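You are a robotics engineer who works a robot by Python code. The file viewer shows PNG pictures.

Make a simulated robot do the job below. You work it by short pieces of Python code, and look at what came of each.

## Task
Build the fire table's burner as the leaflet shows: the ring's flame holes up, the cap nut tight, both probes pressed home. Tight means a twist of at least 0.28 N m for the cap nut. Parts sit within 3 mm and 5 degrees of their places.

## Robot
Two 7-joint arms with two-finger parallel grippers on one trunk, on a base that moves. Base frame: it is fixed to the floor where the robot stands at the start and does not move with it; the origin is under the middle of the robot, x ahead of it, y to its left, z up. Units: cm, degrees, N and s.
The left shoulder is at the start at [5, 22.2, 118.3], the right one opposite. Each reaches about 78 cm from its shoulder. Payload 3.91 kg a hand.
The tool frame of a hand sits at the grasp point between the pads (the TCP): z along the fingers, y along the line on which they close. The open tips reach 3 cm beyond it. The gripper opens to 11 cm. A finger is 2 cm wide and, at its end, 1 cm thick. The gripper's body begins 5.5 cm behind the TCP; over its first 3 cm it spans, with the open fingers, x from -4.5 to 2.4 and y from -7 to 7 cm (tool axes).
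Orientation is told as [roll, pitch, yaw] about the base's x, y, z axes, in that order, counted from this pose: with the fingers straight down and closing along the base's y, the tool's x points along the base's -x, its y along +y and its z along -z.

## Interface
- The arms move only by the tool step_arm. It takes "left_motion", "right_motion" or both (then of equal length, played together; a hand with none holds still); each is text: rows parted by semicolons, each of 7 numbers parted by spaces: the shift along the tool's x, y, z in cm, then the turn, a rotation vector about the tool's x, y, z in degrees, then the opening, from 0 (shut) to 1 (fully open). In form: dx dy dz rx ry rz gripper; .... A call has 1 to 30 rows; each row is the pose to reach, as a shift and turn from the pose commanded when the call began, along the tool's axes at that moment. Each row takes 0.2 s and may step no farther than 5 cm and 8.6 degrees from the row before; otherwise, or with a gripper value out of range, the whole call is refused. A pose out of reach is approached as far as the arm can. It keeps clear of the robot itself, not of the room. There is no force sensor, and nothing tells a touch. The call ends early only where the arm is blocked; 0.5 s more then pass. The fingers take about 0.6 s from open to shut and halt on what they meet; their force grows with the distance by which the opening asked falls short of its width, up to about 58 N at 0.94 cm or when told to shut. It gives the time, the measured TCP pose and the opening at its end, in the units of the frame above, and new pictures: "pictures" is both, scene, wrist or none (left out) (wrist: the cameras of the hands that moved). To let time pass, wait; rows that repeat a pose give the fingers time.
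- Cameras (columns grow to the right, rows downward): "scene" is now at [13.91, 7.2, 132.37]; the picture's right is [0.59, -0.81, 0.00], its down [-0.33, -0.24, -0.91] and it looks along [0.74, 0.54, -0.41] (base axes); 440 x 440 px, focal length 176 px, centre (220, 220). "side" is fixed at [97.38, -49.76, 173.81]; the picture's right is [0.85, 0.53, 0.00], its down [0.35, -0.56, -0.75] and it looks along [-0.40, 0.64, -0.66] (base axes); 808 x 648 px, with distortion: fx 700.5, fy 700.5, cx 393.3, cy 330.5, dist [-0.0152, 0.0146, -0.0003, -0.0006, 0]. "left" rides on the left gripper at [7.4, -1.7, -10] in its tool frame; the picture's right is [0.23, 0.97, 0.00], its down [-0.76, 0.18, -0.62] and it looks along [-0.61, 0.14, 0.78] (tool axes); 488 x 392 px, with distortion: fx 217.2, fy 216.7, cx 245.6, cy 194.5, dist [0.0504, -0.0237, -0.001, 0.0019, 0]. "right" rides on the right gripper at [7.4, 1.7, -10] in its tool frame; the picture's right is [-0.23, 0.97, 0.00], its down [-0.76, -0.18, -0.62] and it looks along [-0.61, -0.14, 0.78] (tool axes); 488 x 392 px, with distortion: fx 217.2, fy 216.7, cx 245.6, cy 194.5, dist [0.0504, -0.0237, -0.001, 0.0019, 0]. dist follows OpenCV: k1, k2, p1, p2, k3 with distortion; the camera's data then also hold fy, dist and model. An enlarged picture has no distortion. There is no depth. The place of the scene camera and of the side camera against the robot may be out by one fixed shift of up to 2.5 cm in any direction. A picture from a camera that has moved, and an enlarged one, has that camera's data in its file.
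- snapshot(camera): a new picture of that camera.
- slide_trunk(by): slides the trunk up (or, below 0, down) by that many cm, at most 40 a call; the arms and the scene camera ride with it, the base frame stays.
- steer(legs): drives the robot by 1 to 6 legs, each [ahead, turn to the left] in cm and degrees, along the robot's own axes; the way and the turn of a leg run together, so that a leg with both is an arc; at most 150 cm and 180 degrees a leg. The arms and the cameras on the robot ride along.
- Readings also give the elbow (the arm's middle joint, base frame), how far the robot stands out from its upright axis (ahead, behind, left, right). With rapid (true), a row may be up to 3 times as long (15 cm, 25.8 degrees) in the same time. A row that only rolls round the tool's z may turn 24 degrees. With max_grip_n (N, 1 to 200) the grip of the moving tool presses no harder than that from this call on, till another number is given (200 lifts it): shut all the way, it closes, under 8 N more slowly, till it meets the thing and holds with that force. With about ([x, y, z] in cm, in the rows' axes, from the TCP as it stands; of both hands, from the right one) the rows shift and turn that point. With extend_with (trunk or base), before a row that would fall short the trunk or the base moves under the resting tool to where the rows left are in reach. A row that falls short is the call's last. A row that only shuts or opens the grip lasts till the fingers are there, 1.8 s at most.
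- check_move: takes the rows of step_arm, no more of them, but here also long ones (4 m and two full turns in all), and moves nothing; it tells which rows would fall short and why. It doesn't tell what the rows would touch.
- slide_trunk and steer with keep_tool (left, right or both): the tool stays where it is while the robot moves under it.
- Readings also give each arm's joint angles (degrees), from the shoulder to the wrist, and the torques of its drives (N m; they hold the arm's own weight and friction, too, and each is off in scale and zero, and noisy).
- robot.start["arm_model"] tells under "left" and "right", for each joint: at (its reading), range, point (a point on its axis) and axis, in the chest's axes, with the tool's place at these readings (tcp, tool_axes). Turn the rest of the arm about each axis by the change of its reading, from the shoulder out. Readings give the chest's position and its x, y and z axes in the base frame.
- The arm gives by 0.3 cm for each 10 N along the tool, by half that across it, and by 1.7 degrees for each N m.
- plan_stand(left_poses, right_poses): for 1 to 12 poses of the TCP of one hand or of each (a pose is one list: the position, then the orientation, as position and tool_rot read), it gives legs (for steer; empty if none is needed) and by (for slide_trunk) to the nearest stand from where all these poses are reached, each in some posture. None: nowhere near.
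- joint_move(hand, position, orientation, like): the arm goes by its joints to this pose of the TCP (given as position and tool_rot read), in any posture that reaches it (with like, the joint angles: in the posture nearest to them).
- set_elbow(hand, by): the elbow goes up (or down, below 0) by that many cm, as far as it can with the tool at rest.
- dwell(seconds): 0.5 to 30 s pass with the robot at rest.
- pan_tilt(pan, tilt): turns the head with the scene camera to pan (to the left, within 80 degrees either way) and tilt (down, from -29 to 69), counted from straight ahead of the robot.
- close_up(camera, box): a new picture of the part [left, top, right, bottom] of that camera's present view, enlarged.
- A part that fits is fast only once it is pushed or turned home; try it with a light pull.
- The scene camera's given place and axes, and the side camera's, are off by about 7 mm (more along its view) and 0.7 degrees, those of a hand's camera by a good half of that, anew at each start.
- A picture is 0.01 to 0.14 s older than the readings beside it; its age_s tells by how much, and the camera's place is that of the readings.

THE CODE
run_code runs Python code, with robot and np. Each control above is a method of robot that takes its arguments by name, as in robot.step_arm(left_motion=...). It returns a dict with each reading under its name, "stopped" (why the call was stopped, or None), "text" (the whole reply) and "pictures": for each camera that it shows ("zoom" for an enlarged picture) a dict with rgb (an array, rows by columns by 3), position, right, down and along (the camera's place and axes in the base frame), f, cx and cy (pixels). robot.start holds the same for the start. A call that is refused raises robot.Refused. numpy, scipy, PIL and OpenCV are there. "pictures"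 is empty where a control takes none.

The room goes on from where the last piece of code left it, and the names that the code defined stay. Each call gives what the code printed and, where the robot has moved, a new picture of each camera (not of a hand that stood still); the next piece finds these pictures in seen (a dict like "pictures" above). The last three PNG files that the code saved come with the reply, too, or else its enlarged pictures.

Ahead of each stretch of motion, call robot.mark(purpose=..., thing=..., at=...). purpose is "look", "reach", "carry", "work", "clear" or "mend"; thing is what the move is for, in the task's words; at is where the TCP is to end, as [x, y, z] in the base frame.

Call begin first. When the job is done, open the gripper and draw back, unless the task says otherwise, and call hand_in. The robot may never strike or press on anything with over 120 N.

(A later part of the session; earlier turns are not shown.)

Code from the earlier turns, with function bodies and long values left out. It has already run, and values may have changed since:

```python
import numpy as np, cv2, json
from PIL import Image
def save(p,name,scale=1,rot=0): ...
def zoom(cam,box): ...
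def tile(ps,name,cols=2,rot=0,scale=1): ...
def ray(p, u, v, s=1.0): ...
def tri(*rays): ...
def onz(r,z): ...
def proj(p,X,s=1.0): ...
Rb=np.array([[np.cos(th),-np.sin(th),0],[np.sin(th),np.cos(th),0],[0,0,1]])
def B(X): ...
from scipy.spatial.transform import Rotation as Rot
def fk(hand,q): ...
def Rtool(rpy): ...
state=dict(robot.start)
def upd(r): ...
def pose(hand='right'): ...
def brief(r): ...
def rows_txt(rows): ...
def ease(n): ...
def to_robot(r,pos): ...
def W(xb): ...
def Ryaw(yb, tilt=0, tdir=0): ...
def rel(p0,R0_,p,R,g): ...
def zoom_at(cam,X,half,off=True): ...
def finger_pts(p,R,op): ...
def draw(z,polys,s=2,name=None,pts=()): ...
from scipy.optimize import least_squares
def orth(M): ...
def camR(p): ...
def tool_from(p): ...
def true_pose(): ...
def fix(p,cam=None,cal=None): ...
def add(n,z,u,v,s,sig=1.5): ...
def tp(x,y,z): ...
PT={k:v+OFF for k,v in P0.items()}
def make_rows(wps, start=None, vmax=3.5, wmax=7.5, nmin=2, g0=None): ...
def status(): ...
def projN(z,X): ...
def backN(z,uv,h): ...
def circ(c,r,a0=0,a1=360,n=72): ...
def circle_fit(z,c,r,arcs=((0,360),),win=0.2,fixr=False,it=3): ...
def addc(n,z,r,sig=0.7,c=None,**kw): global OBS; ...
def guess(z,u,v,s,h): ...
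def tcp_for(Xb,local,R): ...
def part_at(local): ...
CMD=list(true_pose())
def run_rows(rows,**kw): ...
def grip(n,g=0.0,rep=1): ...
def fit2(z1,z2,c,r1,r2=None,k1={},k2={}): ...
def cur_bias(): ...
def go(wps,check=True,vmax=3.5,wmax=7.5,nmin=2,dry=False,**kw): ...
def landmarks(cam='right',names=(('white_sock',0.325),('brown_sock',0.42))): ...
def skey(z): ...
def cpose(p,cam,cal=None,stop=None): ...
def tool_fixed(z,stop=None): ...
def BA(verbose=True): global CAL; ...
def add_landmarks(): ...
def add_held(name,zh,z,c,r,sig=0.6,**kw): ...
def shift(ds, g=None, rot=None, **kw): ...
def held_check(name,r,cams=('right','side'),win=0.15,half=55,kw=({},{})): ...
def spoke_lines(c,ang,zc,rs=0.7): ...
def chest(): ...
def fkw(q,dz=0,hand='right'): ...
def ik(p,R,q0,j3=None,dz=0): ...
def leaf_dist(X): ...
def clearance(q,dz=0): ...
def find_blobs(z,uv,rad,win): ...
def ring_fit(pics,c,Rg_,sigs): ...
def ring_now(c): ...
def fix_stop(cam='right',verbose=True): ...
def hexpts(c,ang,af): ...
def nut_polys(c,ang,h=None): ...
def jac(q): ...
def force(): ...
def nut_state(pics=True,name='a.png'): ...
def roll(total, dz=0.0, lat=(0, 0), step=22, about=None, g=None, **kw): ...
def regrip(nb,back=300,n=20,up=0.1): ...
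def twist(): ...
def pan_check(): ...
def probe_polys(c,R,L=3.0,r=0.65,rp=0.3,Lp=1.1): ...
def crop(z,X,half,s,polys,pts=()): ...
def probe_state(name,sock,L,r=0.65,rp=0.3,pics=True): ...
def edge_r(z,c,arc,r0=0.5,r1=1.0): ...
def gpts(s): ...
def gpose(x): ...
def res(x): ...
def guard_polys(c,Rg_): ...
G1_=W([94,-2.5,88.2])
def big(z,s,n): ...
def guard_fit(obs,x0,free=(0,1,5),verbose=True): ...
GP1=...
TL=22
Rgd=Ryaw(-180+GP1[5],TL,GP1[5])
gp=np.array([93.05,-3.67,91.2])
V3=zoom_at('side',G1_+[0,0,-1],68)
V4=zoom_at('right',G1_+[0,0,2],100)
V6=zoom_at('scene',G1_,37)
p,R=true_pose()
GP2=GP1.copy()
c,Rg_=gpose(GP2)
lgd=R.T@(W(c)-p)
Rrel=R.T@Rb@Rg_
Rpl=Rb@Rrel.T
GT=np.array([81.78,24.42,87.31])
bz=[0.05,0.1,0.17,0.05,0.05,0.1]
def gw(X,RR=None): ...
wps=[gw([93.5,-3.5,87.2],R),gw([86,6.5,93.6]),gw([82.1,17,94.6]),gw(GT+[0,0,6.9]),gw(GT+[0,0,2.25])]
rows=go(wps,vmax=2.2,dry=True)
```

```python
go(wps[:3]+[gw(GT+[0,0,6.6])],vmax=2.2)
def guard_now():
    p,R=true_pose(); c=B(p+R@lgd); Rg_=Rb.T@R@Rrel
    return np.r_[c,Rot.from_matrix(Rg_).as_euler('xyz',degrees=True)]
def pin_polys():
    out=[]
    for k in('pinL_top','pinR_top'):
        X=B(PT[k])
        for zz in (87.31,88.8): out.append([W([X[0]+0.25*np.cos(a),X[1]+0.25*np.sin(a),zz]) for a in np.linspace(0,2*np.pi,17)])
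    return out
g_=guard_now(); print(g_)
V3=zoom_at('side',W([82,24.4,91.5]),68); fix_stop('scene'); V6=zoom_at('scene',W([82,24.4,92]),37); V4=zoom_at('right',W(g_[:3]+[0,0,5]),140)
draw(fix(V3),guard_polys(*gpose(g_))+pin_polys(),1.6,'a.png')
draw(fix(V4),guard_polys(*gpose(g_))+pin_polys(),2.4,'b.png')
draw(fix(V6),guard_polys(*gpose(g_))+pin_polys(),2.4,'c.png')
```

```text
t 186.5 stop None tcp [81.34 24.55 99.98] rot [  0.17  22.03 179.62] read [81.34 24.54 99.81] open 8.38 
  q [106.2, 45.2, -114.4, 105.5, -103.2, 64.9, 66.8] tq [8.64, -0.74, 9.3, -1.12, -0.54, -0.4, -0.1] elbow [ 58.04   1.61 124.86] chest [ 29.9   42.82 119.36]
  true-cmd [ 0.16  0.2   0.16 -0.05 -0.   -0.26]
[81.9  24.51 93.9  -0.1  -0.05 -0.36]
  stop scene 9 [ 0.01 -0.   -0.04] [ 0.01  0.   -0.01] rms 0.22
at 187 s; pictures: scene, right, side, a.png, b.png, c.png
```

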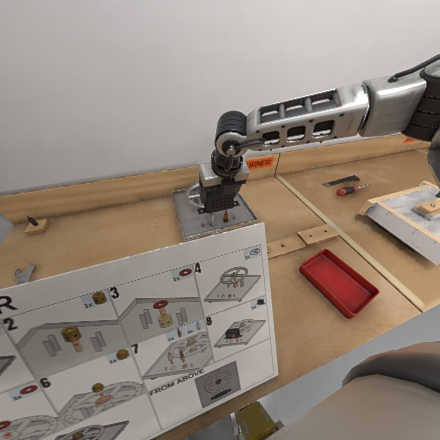

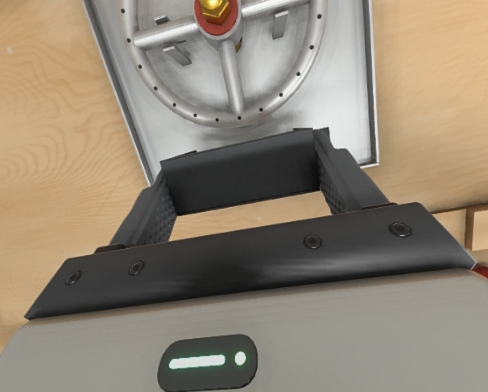

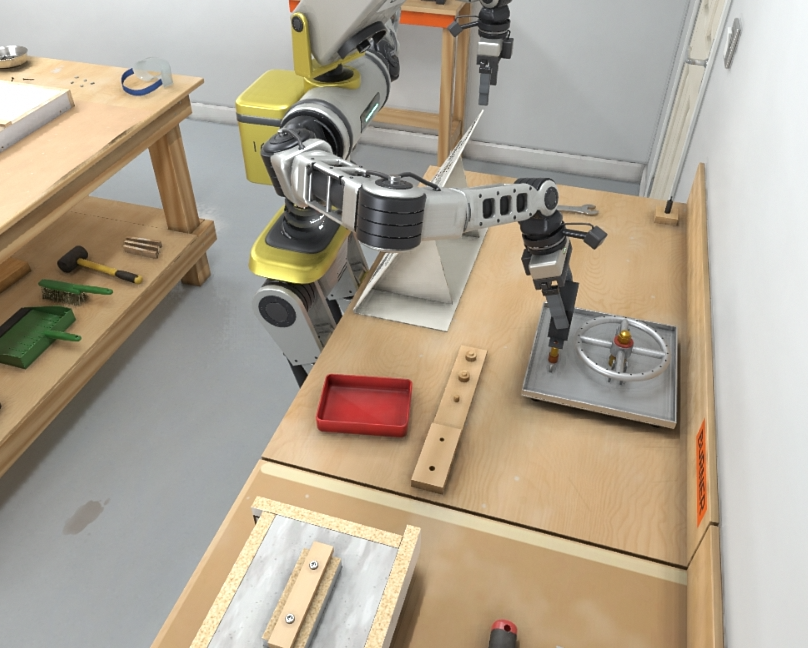

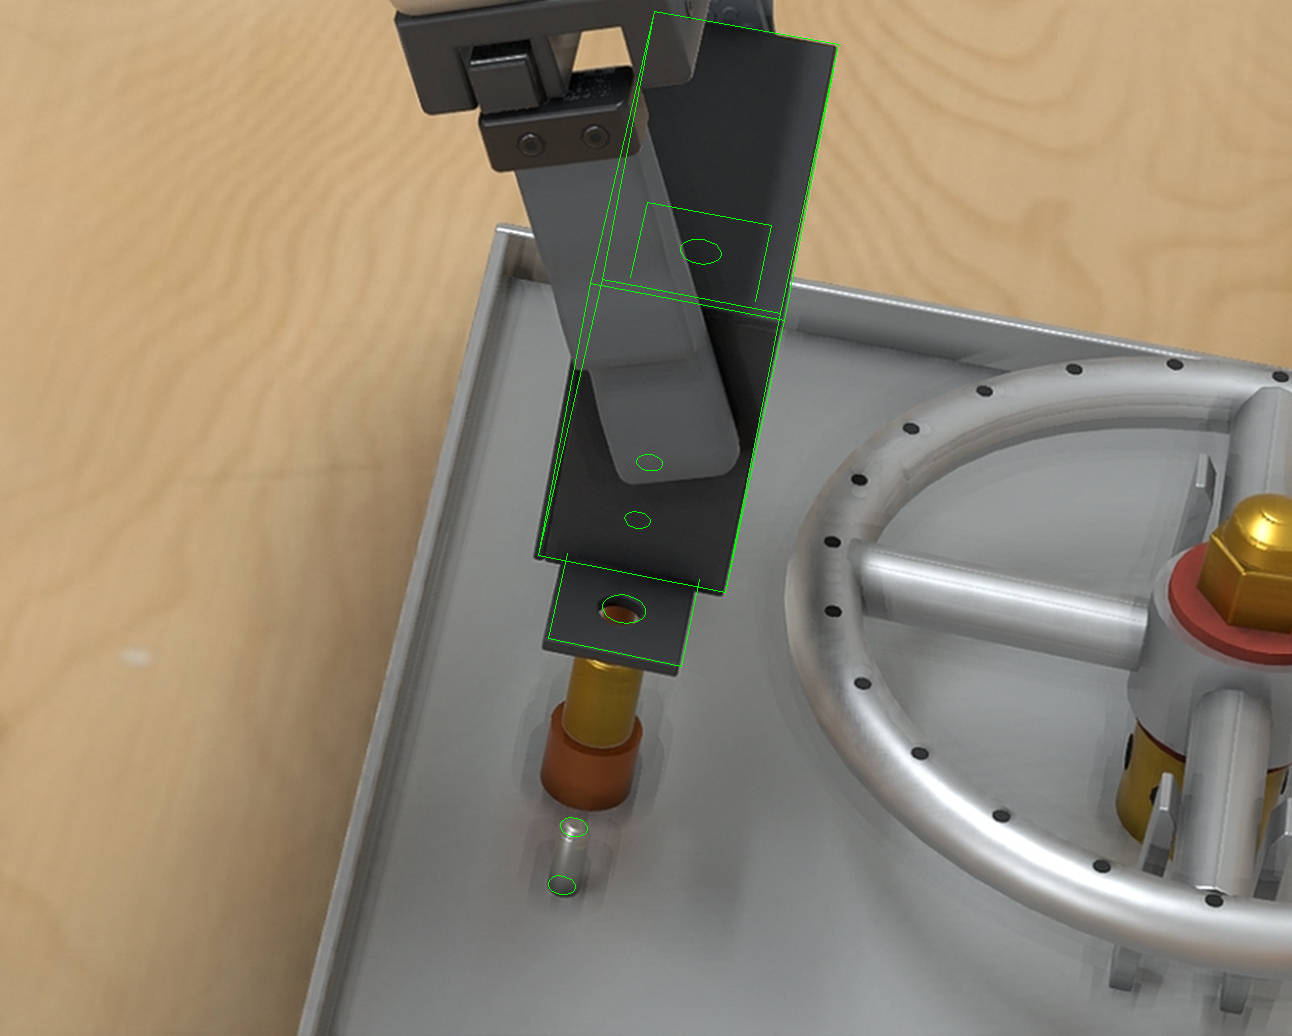

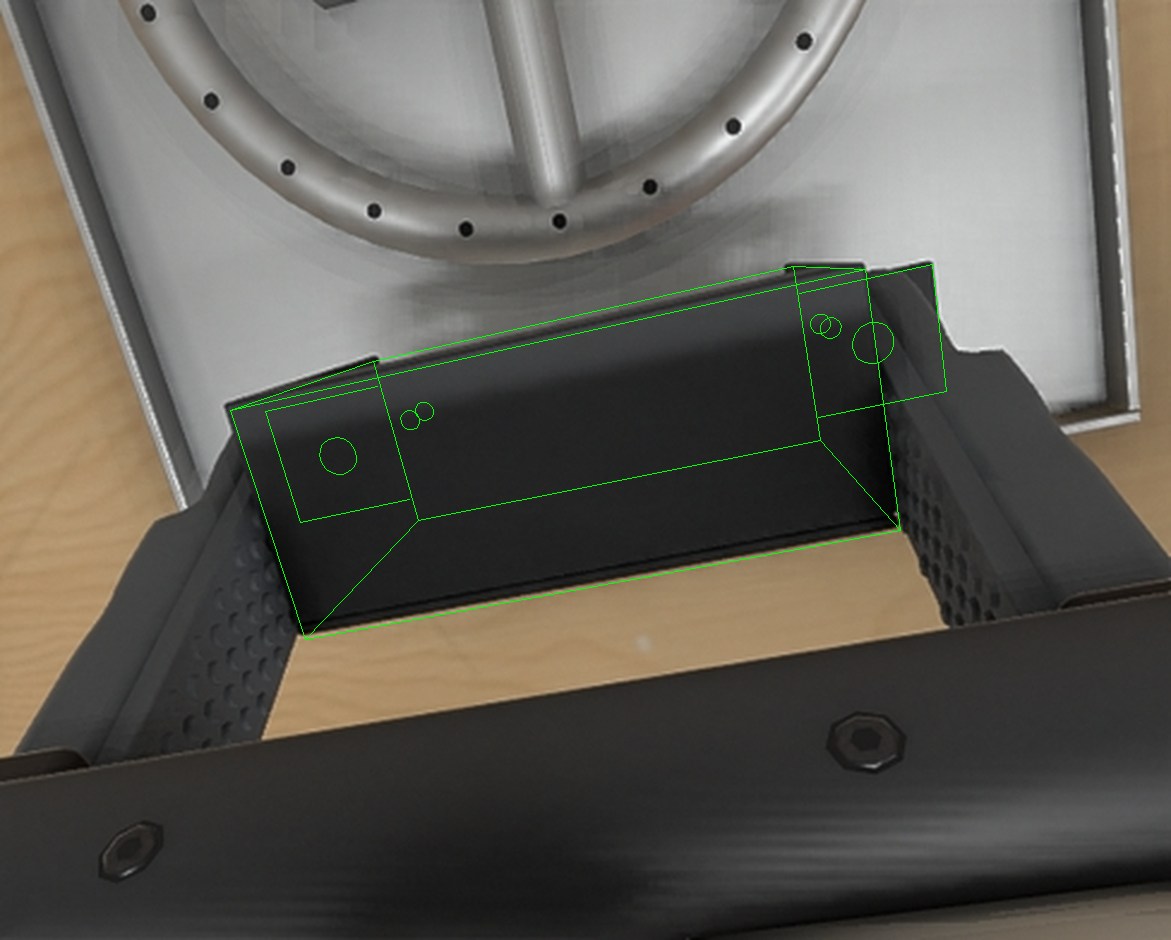

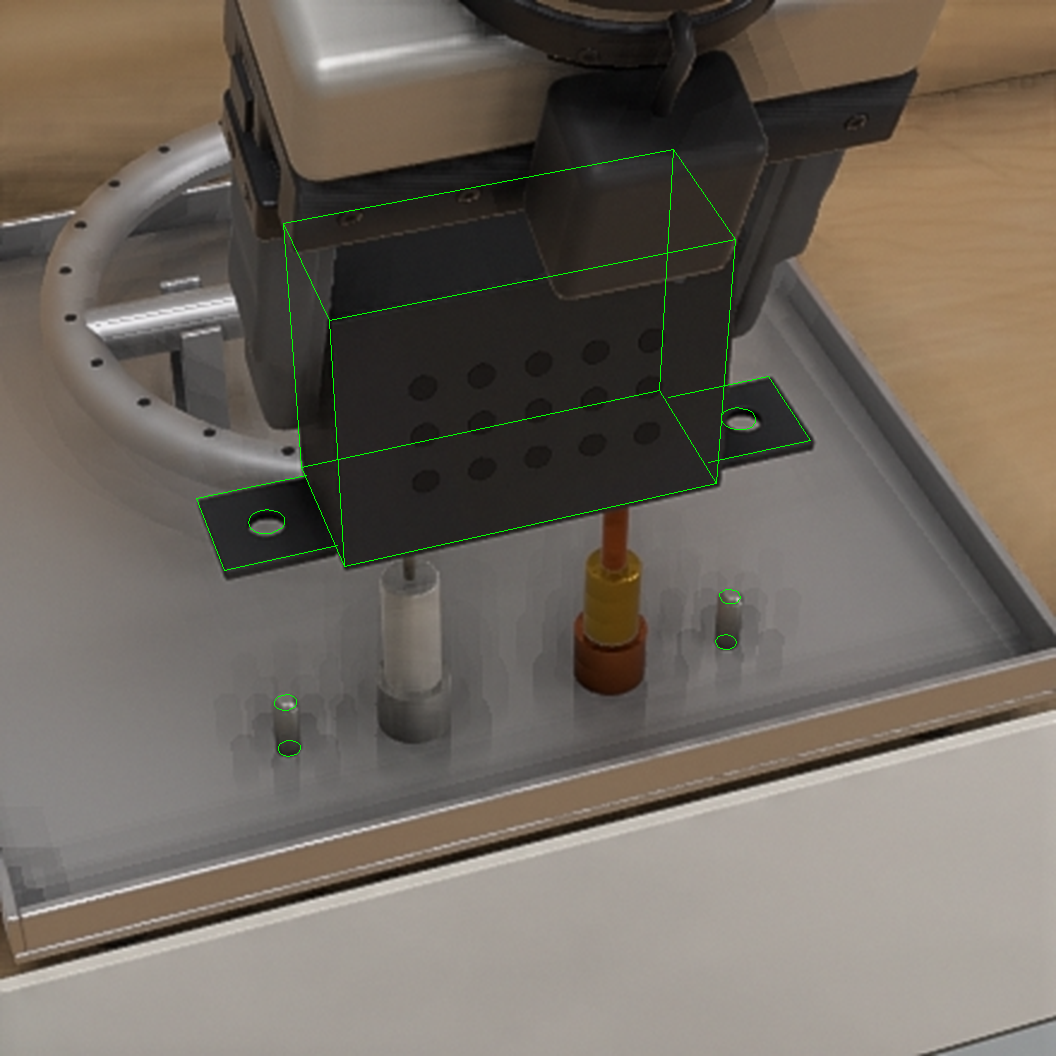

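```python
e_=ease(4); d=np.array([-0.08,-0.08,-4.65])
shift([[d[0]*min(1,2*t),d[1]*min(1,2*t),d[2]*t] for t in e_],rot=[[0,0,0.3*min(1,2*t)] for t in e_])
TQ0=np.array(state['right_joint torques'],float)
def guard_view(tag=''):
    global V3,V6,g_
    zr=fix_stop('right'); p,R=tool_fixed(zr); g_=np.r_[B(p+R@lgd),Rot.from_matrix(Rb.T@R@Rrel).as_euler('xyz',degrees=True)]; print('guard',g_)
    V3=zoom_at('side',W([82,22,89.5]),68); fix_stop('scene'); V6=zoom_at('scene',W([82,24.4,90]),37)
    zs_,zc_=fix(V3),fix(V6); ims=[]
    for zz,X,s in((zs_,W([81.78,19.04,88.6]),5),(zc_,W([81.78,29.8,88.6]),8),(zc_,W([81.78,19.04,88.6]),8)):
        u,v=proj(zz,X,s); box=(int(u-260),int(v-260),int(u+260),int(v+260))
        ims.append((draw(zz,[],s).crop(box),draw(zz,guard_polys(*gpose(g_))+pin_polys(),s).crop(box))); print(box[:2],s)
    im=Image.new('RGB',(1560,1040))
    for i,(a,b) in enumerate(ims): im.paste(a,(520*i,0)); im.paste(b,(520*i,520))
    im.save('a.png')
guard_view()
```

```text
t 187.8 stop None tcp [80.95 24.52 95.34] rot [   0.15   22.11 -179.86] read [81.   24.42 95.11] open 8.38 
  q [100.6, 44.8, -116.2, 105.0, -109.3, 60.7, 69.4] tq [9.38, -1.06, 8.72, -0.61, -0.47, -0.28, -0.08] elbow [ 58.66   2.07 122.59] chest [ 29.9   42.82 119.36]
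  true-cmd [-0.14  0.25  0.17 -0.03 -0.08 -0.03]
  stop right 11 [ 0.01  0.03 -0.  ] [-0.02 -0.11 -0.01] rms 0.27
guard [81.49 24.38 89.26 -0.07 -0.1   0.16]
  stop scene 11 [ 0.04  0.   -0.05] [ 0.01 -0.   -0.  ] rms 0.38
(1620, 1845) 5
(694, 1911) 8
(2169, 1556) 8
at 188 s; pictures: scene, right, side, a.png
```

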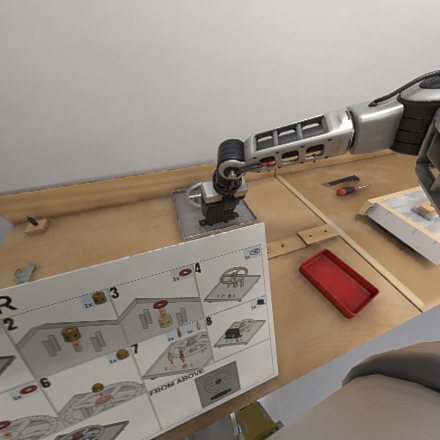

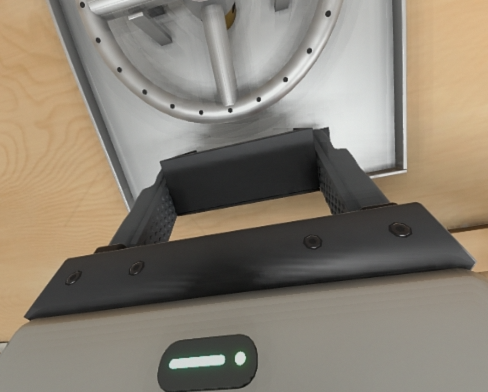

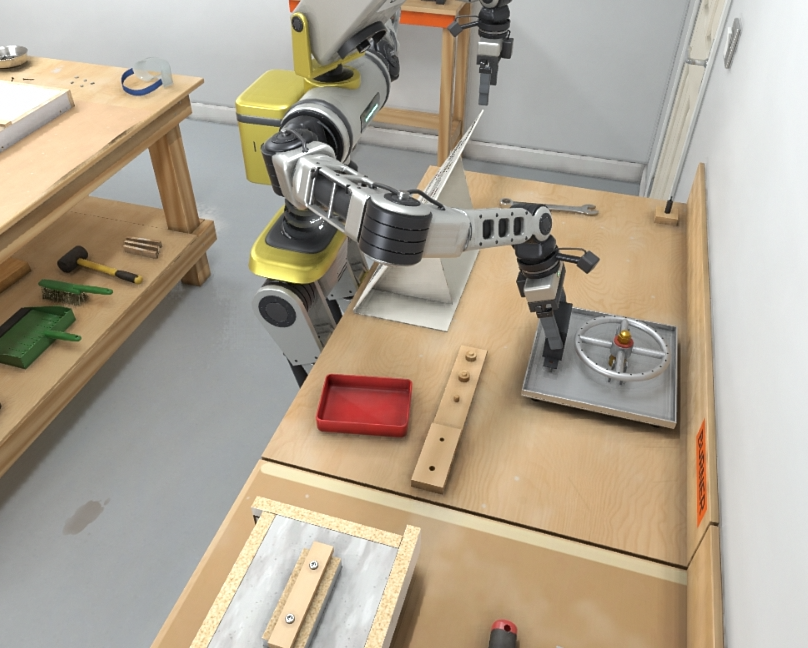

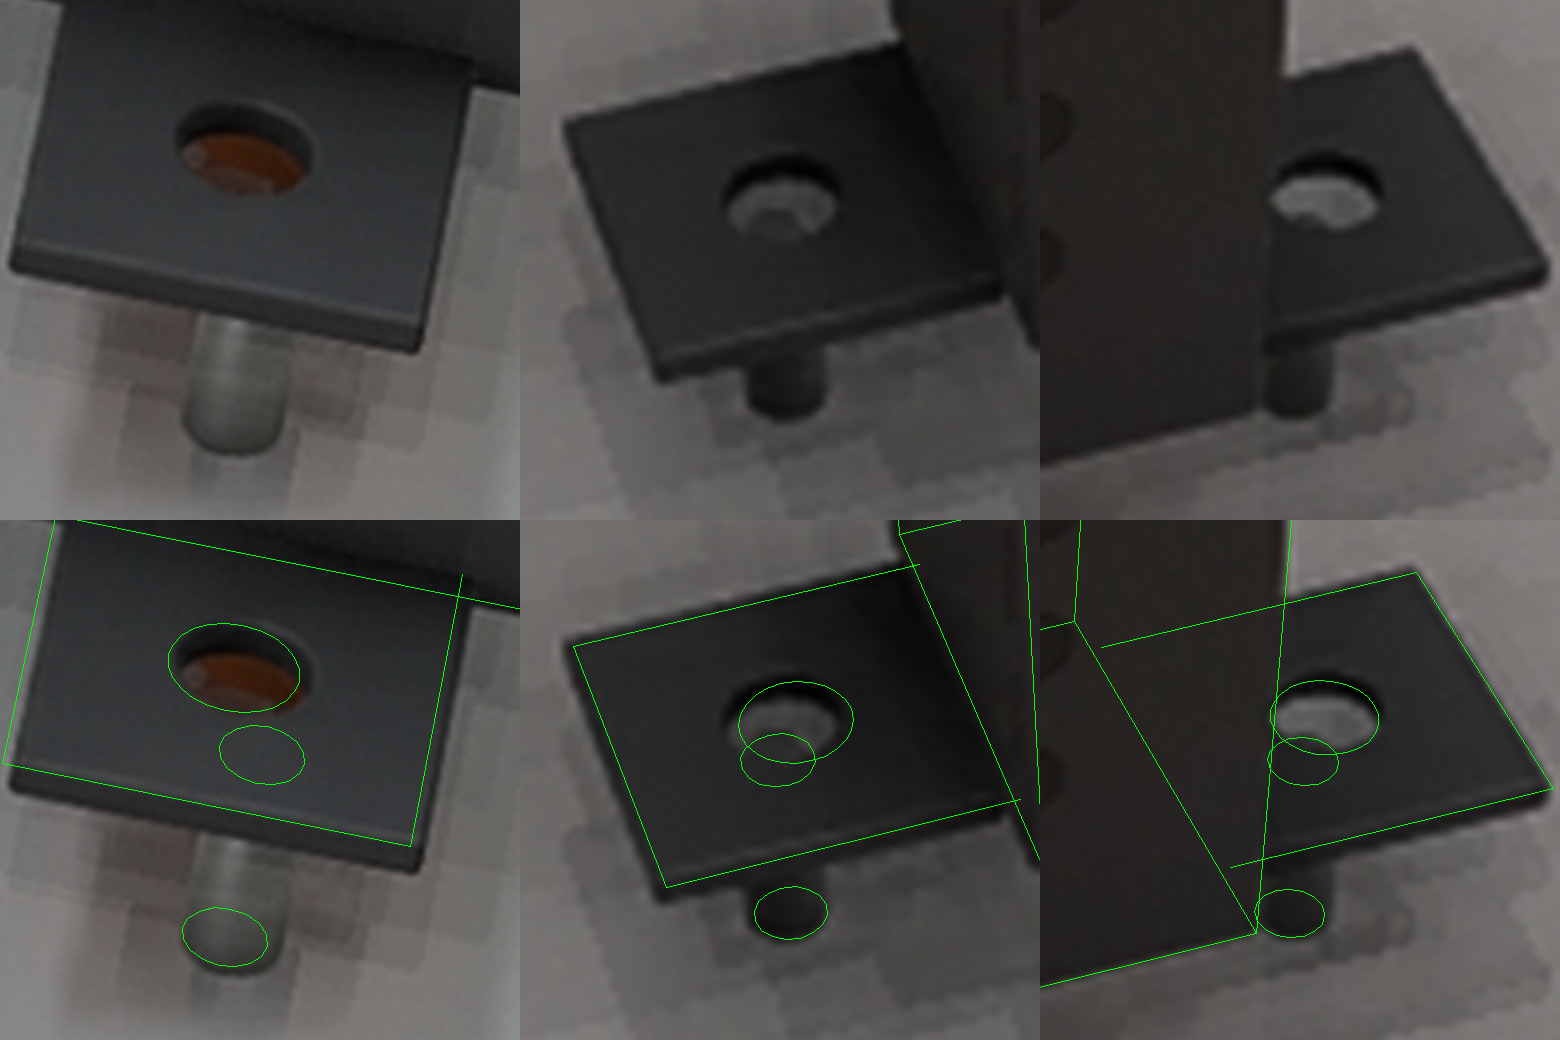

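```python
zs_,zc_=fix(V3),fix(V6)
def px(o,uv): return (o[0]+uv[0],o[1]+uv[1])
oS,oL,oR=(1620,1845),(694,1911),(2169,1556)
def tri2(a,b):
    f=lambda X: np.r_[(np.array(proj(zs_,W(X),5))-a)/5,(np.array(proj(zc_,W(X),8))-b)/8]
    s=least_squares(f,[81.8,19,88]); return s.x,s.fun
hR,e1=tri2(px(oS,(245,148)),px(oR,(287,192))); pR,e2=tri2(px(oS,(233,421)),px(oR,(253,392)))
print('holeR',hR,e1,'pinR',pR,e2)
hL=B(guess(V6,*px(oL,(263,197)),8,hR[2])); pL=B(guess(V6,*px(oL,(266.5,392)),8,pR[2]))
print('holeL',hL,'pinL',pL)
print('need R',pR-hR,'L',pL-hL)
for h_ in (89.44,89.5):
    print(h_,'side',B(guess(V3,*px(oS,(245,148)),5,h_)),B(guess(V3,*px(oS,(233,421)),5,87.31)),'scene',B(guess(V6,*px(oR,(287,192)),8,h_)),B(guess(V6,*px(oR,(253,392)),8,87.31)))
```

```text
holeR [81.56 19.01 89.47] [-0.23  0.14 -0.35 -0.38] pinR [81.8  19.02 87.31] [-0.23  0.13 -0.35 -0.38]
holeL [81.51 29.8  89.47] pinL [81.8  29.83 87.31]
need R [ 0.24  0.   -2.16] L [ 0.29  0.02 -2.16]
89.44 side [81.57 19.05 89.44] [81.81 19.02 87.31] scene [81.55 18.99 89.44] [81.77 19.01 87.31]
89.5 side [81.57 18.98 89.5 ] [81.81 19.02 87.31] scene [81.49 19.02 89.5 ] [81.77 19.01 87.31]
at 188 s; pictures: none, as the robot has not moved
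```

```python
shift([[0.18,0.0,-0.1],[0.27,0.01,-0.27]],rot=[[0,0,-0.12],[0,0,-0.2]])
guard_view()
```

```text
t 188.7 stop None tcp [81.21 24.39 94.95] rot [   0.13   22.01 -179.84] read [81.34 24.45 94.99] open 8.38 
  q [101.6, 44.0, -117.9, 104.1, -108.5, 59.3, 69.2] tq [9.99, -1.46, 8.89, -0.27, -0.55, -0.2, -0.03] elbow [ 58.6    2.03 122.74] chest [ 29.99  42.87 119.18]
  true-cmd [-0.15  0.11  0.06 -0.01  0.02  0.19]
  stop right 11 [ 0.06 -0.09 -0.01] [ 0.04 -0.06  0.03] rms 0.23
guard [81.84 24.32 88.91 -0.   -0.12  0.19]
  stop scene 11 [ 0.05 -0.01 -0.05] [ 0.02 -0.   -0.01] rms 0.3
(1620, 1845) 5
(694, 1890) 8
(2173, 1534) 8
at 189 s; pictures: scene, right, side, a.png
```

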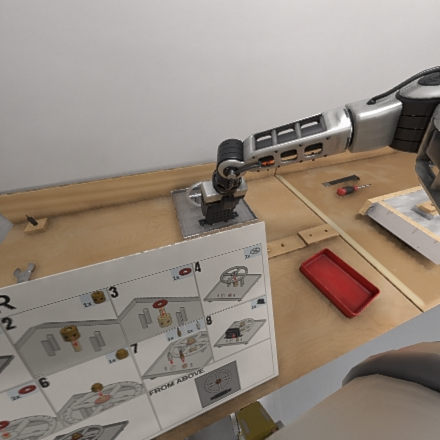

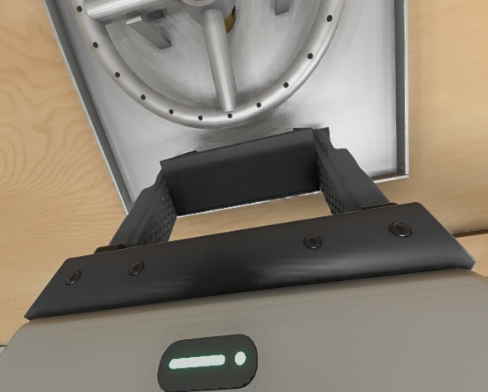

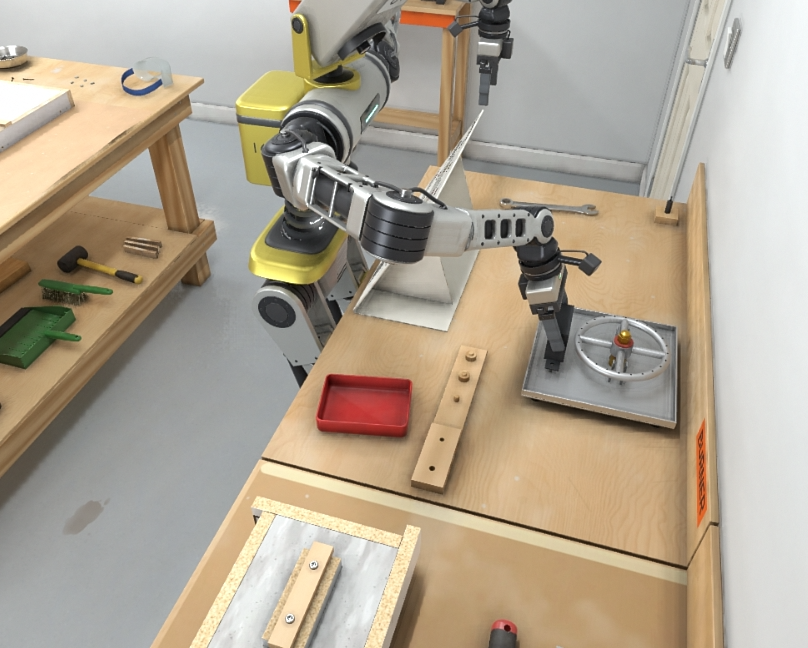

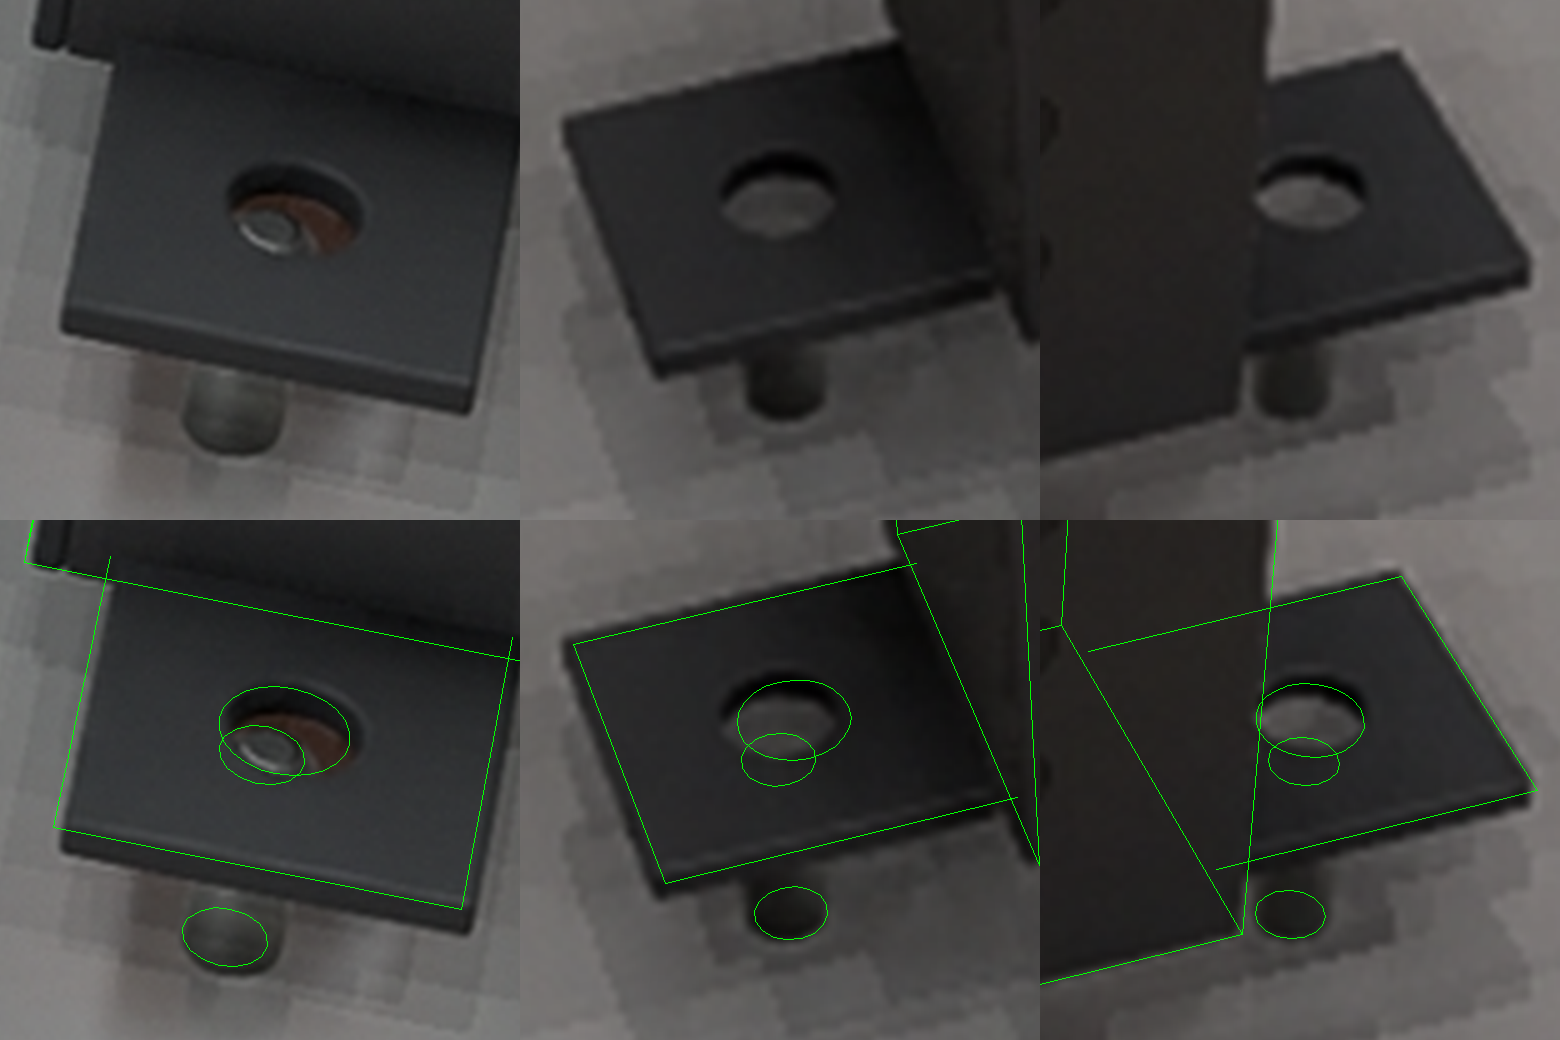

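```python
zs_,zc_=fix(V3),fix(V6)
oS,oL,oR=(1620,1845),(694,1890),(2173,1534)
hR,e1=tri2(px(oS,(294,209)),px(oR,(270,193))); pR,e2=tri2(px(oS,(233,421)),px(oR,(252,392)))
hL=B(guess(V6,*px(oL,(259,195)),8,hR[2])); pL=B(guess(V6,*px(oL,(265,392)),8,pR[2]))
print('holeR',hR,e1,'pinR',pR,e2,'\nholeL',hL,'pinL',pL)
print('need R',pR-hR,'L',pL-hL)
```

```text
holeR [81.91 18.96 89.12] [-0.08  0.05 -0.13 -0.14] pinR [81.81 19.02 87.31] [-0.15  0.09 -0.23 -0.25] 
holeL [81.87 29.76 89.12] pinL [81.8  29.84 87.31]
need R [-0.1   0.06 -1.82] L [-0.06  0.08 -1.82]
at 189 s; pictures: none, as the robot has not moved
```

```python
shift([[-0.05,0.06,-0.2],[-0.06,0.07,-0.6],[-0.06,0.07,-1.1],[-0.06,0.07,-1.5],[-0.06,0.07,-1.68]])
force(); guard_view()
```

```text
t 189.8 stop None tcp [81.31 24.5  93.57] rot [   0.05   22.03 -179.88] read [81.33 24.53 93.38] open 8.38 
  q [99.5, 43.4, -118.2, 103.3, -110.5, 58.1, 70.4] tq [9.46, -1.18, 9.08, -0.86, -0.52, -0.31, -0.12] elbow [ 58.92   2.71 121.91] chest [ 29.99  42.86 119.19]
  true-cmd [ 0.01  0.16  0.36  0.07 -0.    0.19]
  force on part (bench) [ 0.2 -0.   0.5] twist -0.03
  stop right 9 [-0.01  0.05 -0.11] [-0.06 -0.07 -0.11] rms 0.18
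guard [81.8  24.41 87.39  0.   -0.01  0.07]
  stop scene 11 [ 0.    0.   -0.01] [ 0.02 -0.01 -0.01] rms 0.38
(1620, 1845) 5
(691, 1893) 8
(2171, 1539) 8
at 190 s; pictures: scene, right, side, a.png
```

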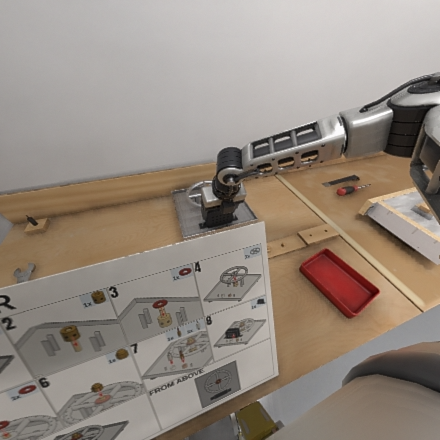

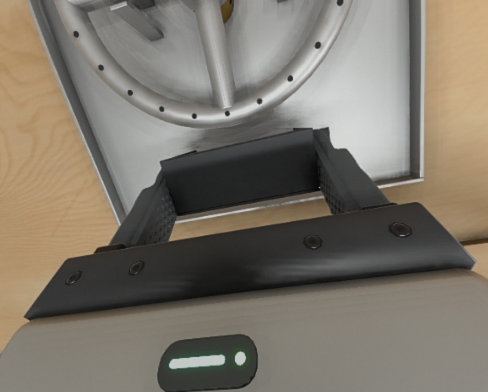

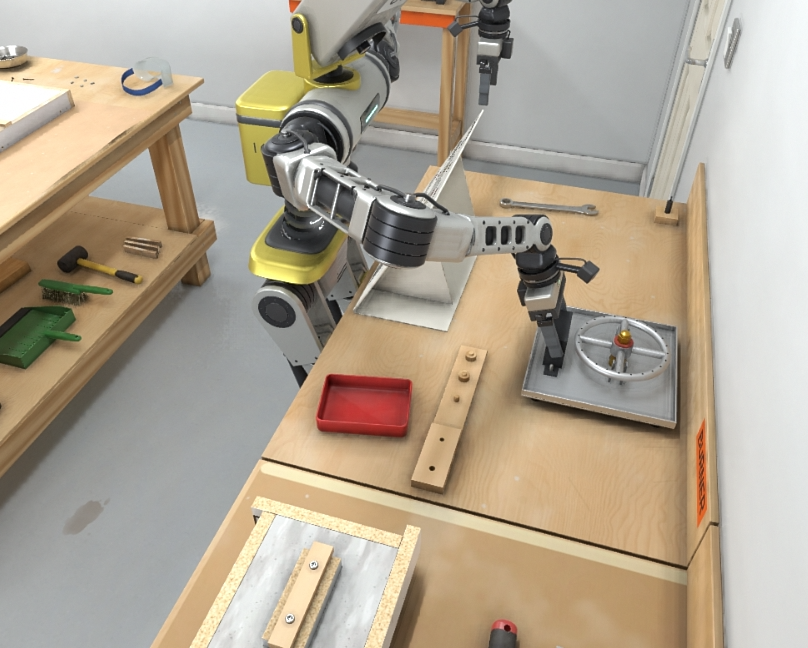

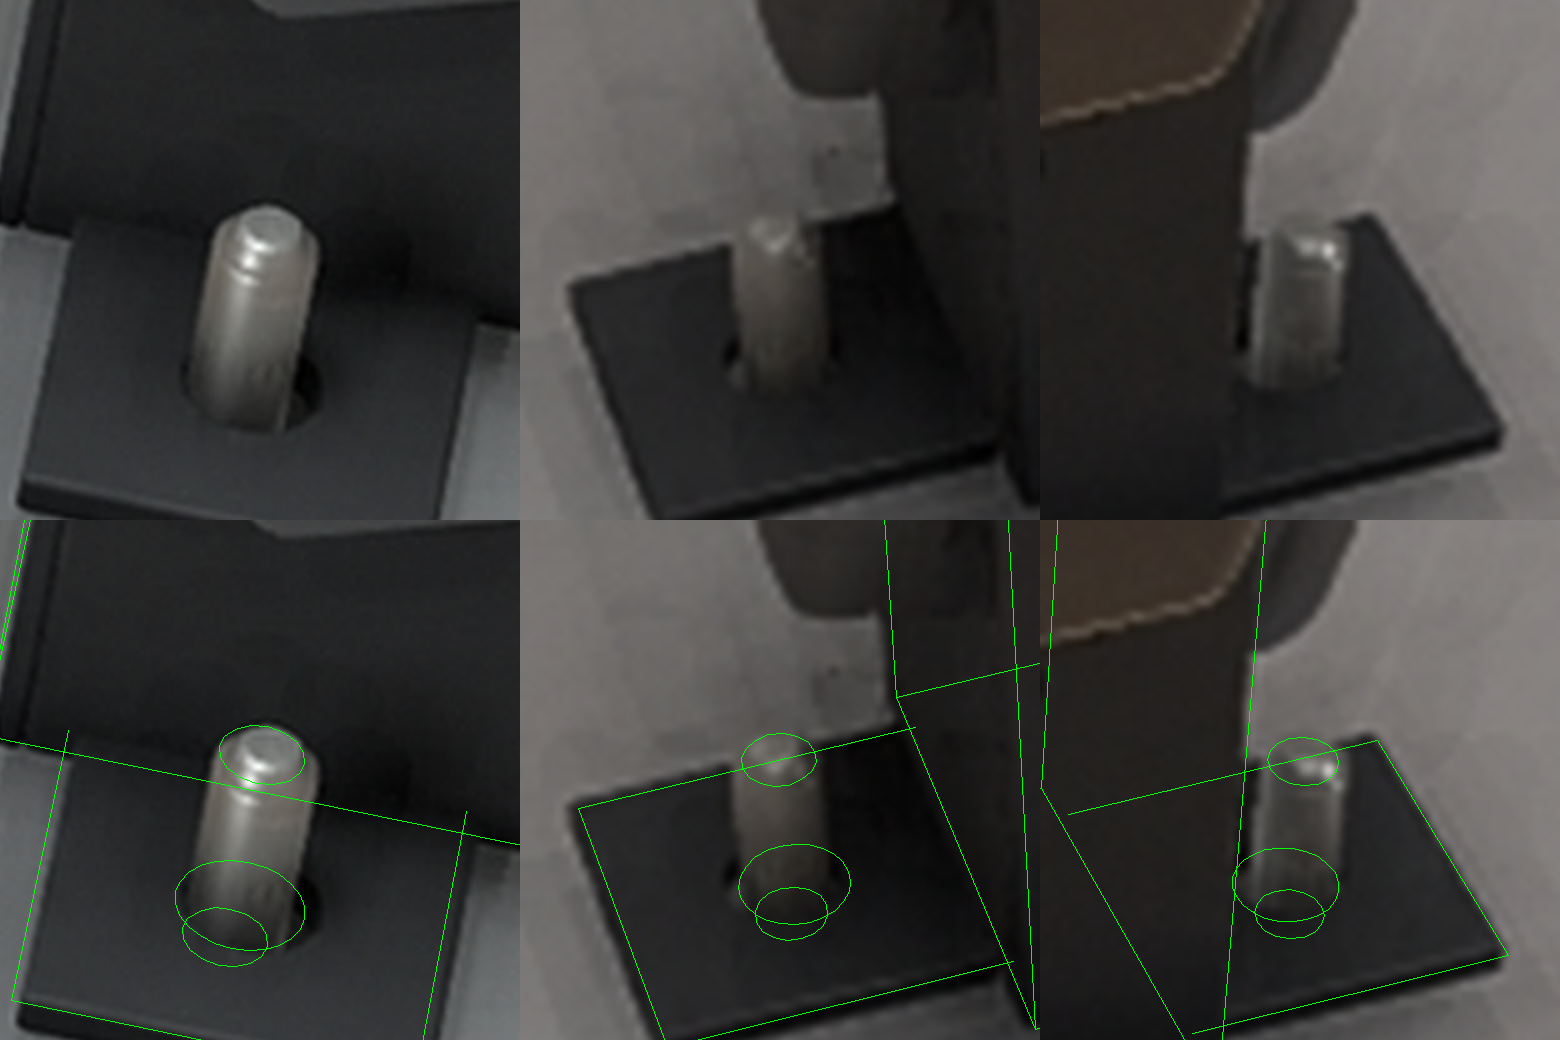

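```python
shift([[0,0,-0.2]]); force()
end=np.array([78.5,20.0,105.0])
robot.mark(purpose='clear',thing='guard',at=list(W(end)))
grip(20,10.2/11)
p,R=true_pose(); pb=B(p)
go([(W(pb+[-0.6,0,4.6]),Rpl,10.2),(W(end),Rpl,10.2)],vmax=2.4)
fix_stop('scene')
V6=zoom_at('scene',W([86,24.4,90]),37); V3=zoom_at('side',W([88,24.4,90]),90); V4=zoom_at('right',W([87,24.4,90]),130)
big(V3,1.6,'a.png'); big(V6,2.4,'b.png'); big(V4,2.4,'c.png')
```

```text
t 190.2 stop None tcp [81.37 24.55 93.39] rot [  -0.04   22.13 -179.96] read [81.32 24.54 93.37] open 8.38 
  q [99.4, 43.4, -118.2, 103.3, -110.6, 58.0, 70.5] tq [8.67, -0.83, 7.84, -0.74, -0.48, -0.37, -0.23] elbow [ 58.92   2.71 121.91] chest [ 29.93  42.86 119.2 ]
  true-cmd [ 0.07  0.2   0.38  0.15 -0.1   0.14]
  force on part (bench) [ 1.1  0.2 -2.9] twist -0.15
t 190.8 stop None tcp [81.23 24.4  93.23] rot [  0.02  22.1  179.94] read [81.37 24.48 93.08] open 10.19 
  q [99.2, 43.4, -118.3, 103.2, -110.8, 57.8, 70.6] tq [8.48, -1.31, 7.81, -0.28, -0.5, -0.27, 0.04] elbow [ 58.98   2.45 121.96] chest [ 29.98  42.86 119.19]
  true-cmd [-0.08  0.06  0.21  0.1  -0.07  0.02]
t 192.7 stop None tcp [ 78.64  20.14 105.02] rot [  -0.03   22.06 -179.97] read [ 78.52  20.2  104.92] open 10.19 
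  q [113.9, 56.1, -113.0, 112.7, -98.1, 70.5, 59.9] tq [7.31, -3.6, 7.98, -1.33, -0.49, -0.31, 0.1] elbow [ 53.57  -1.98 126.03] chest [ 29.97  42.8  119.4 ]
  true-cmd [ 0.07  0.19  0.23  0.19 -0.15  0.15]
  stop scene 20 [ 0.01 -0.   -0.01] [ 0.02 -0.02 -0.03] rms 0.3
at 193 s; pictures: scene, right, side, a.png, b.png, c.png
```

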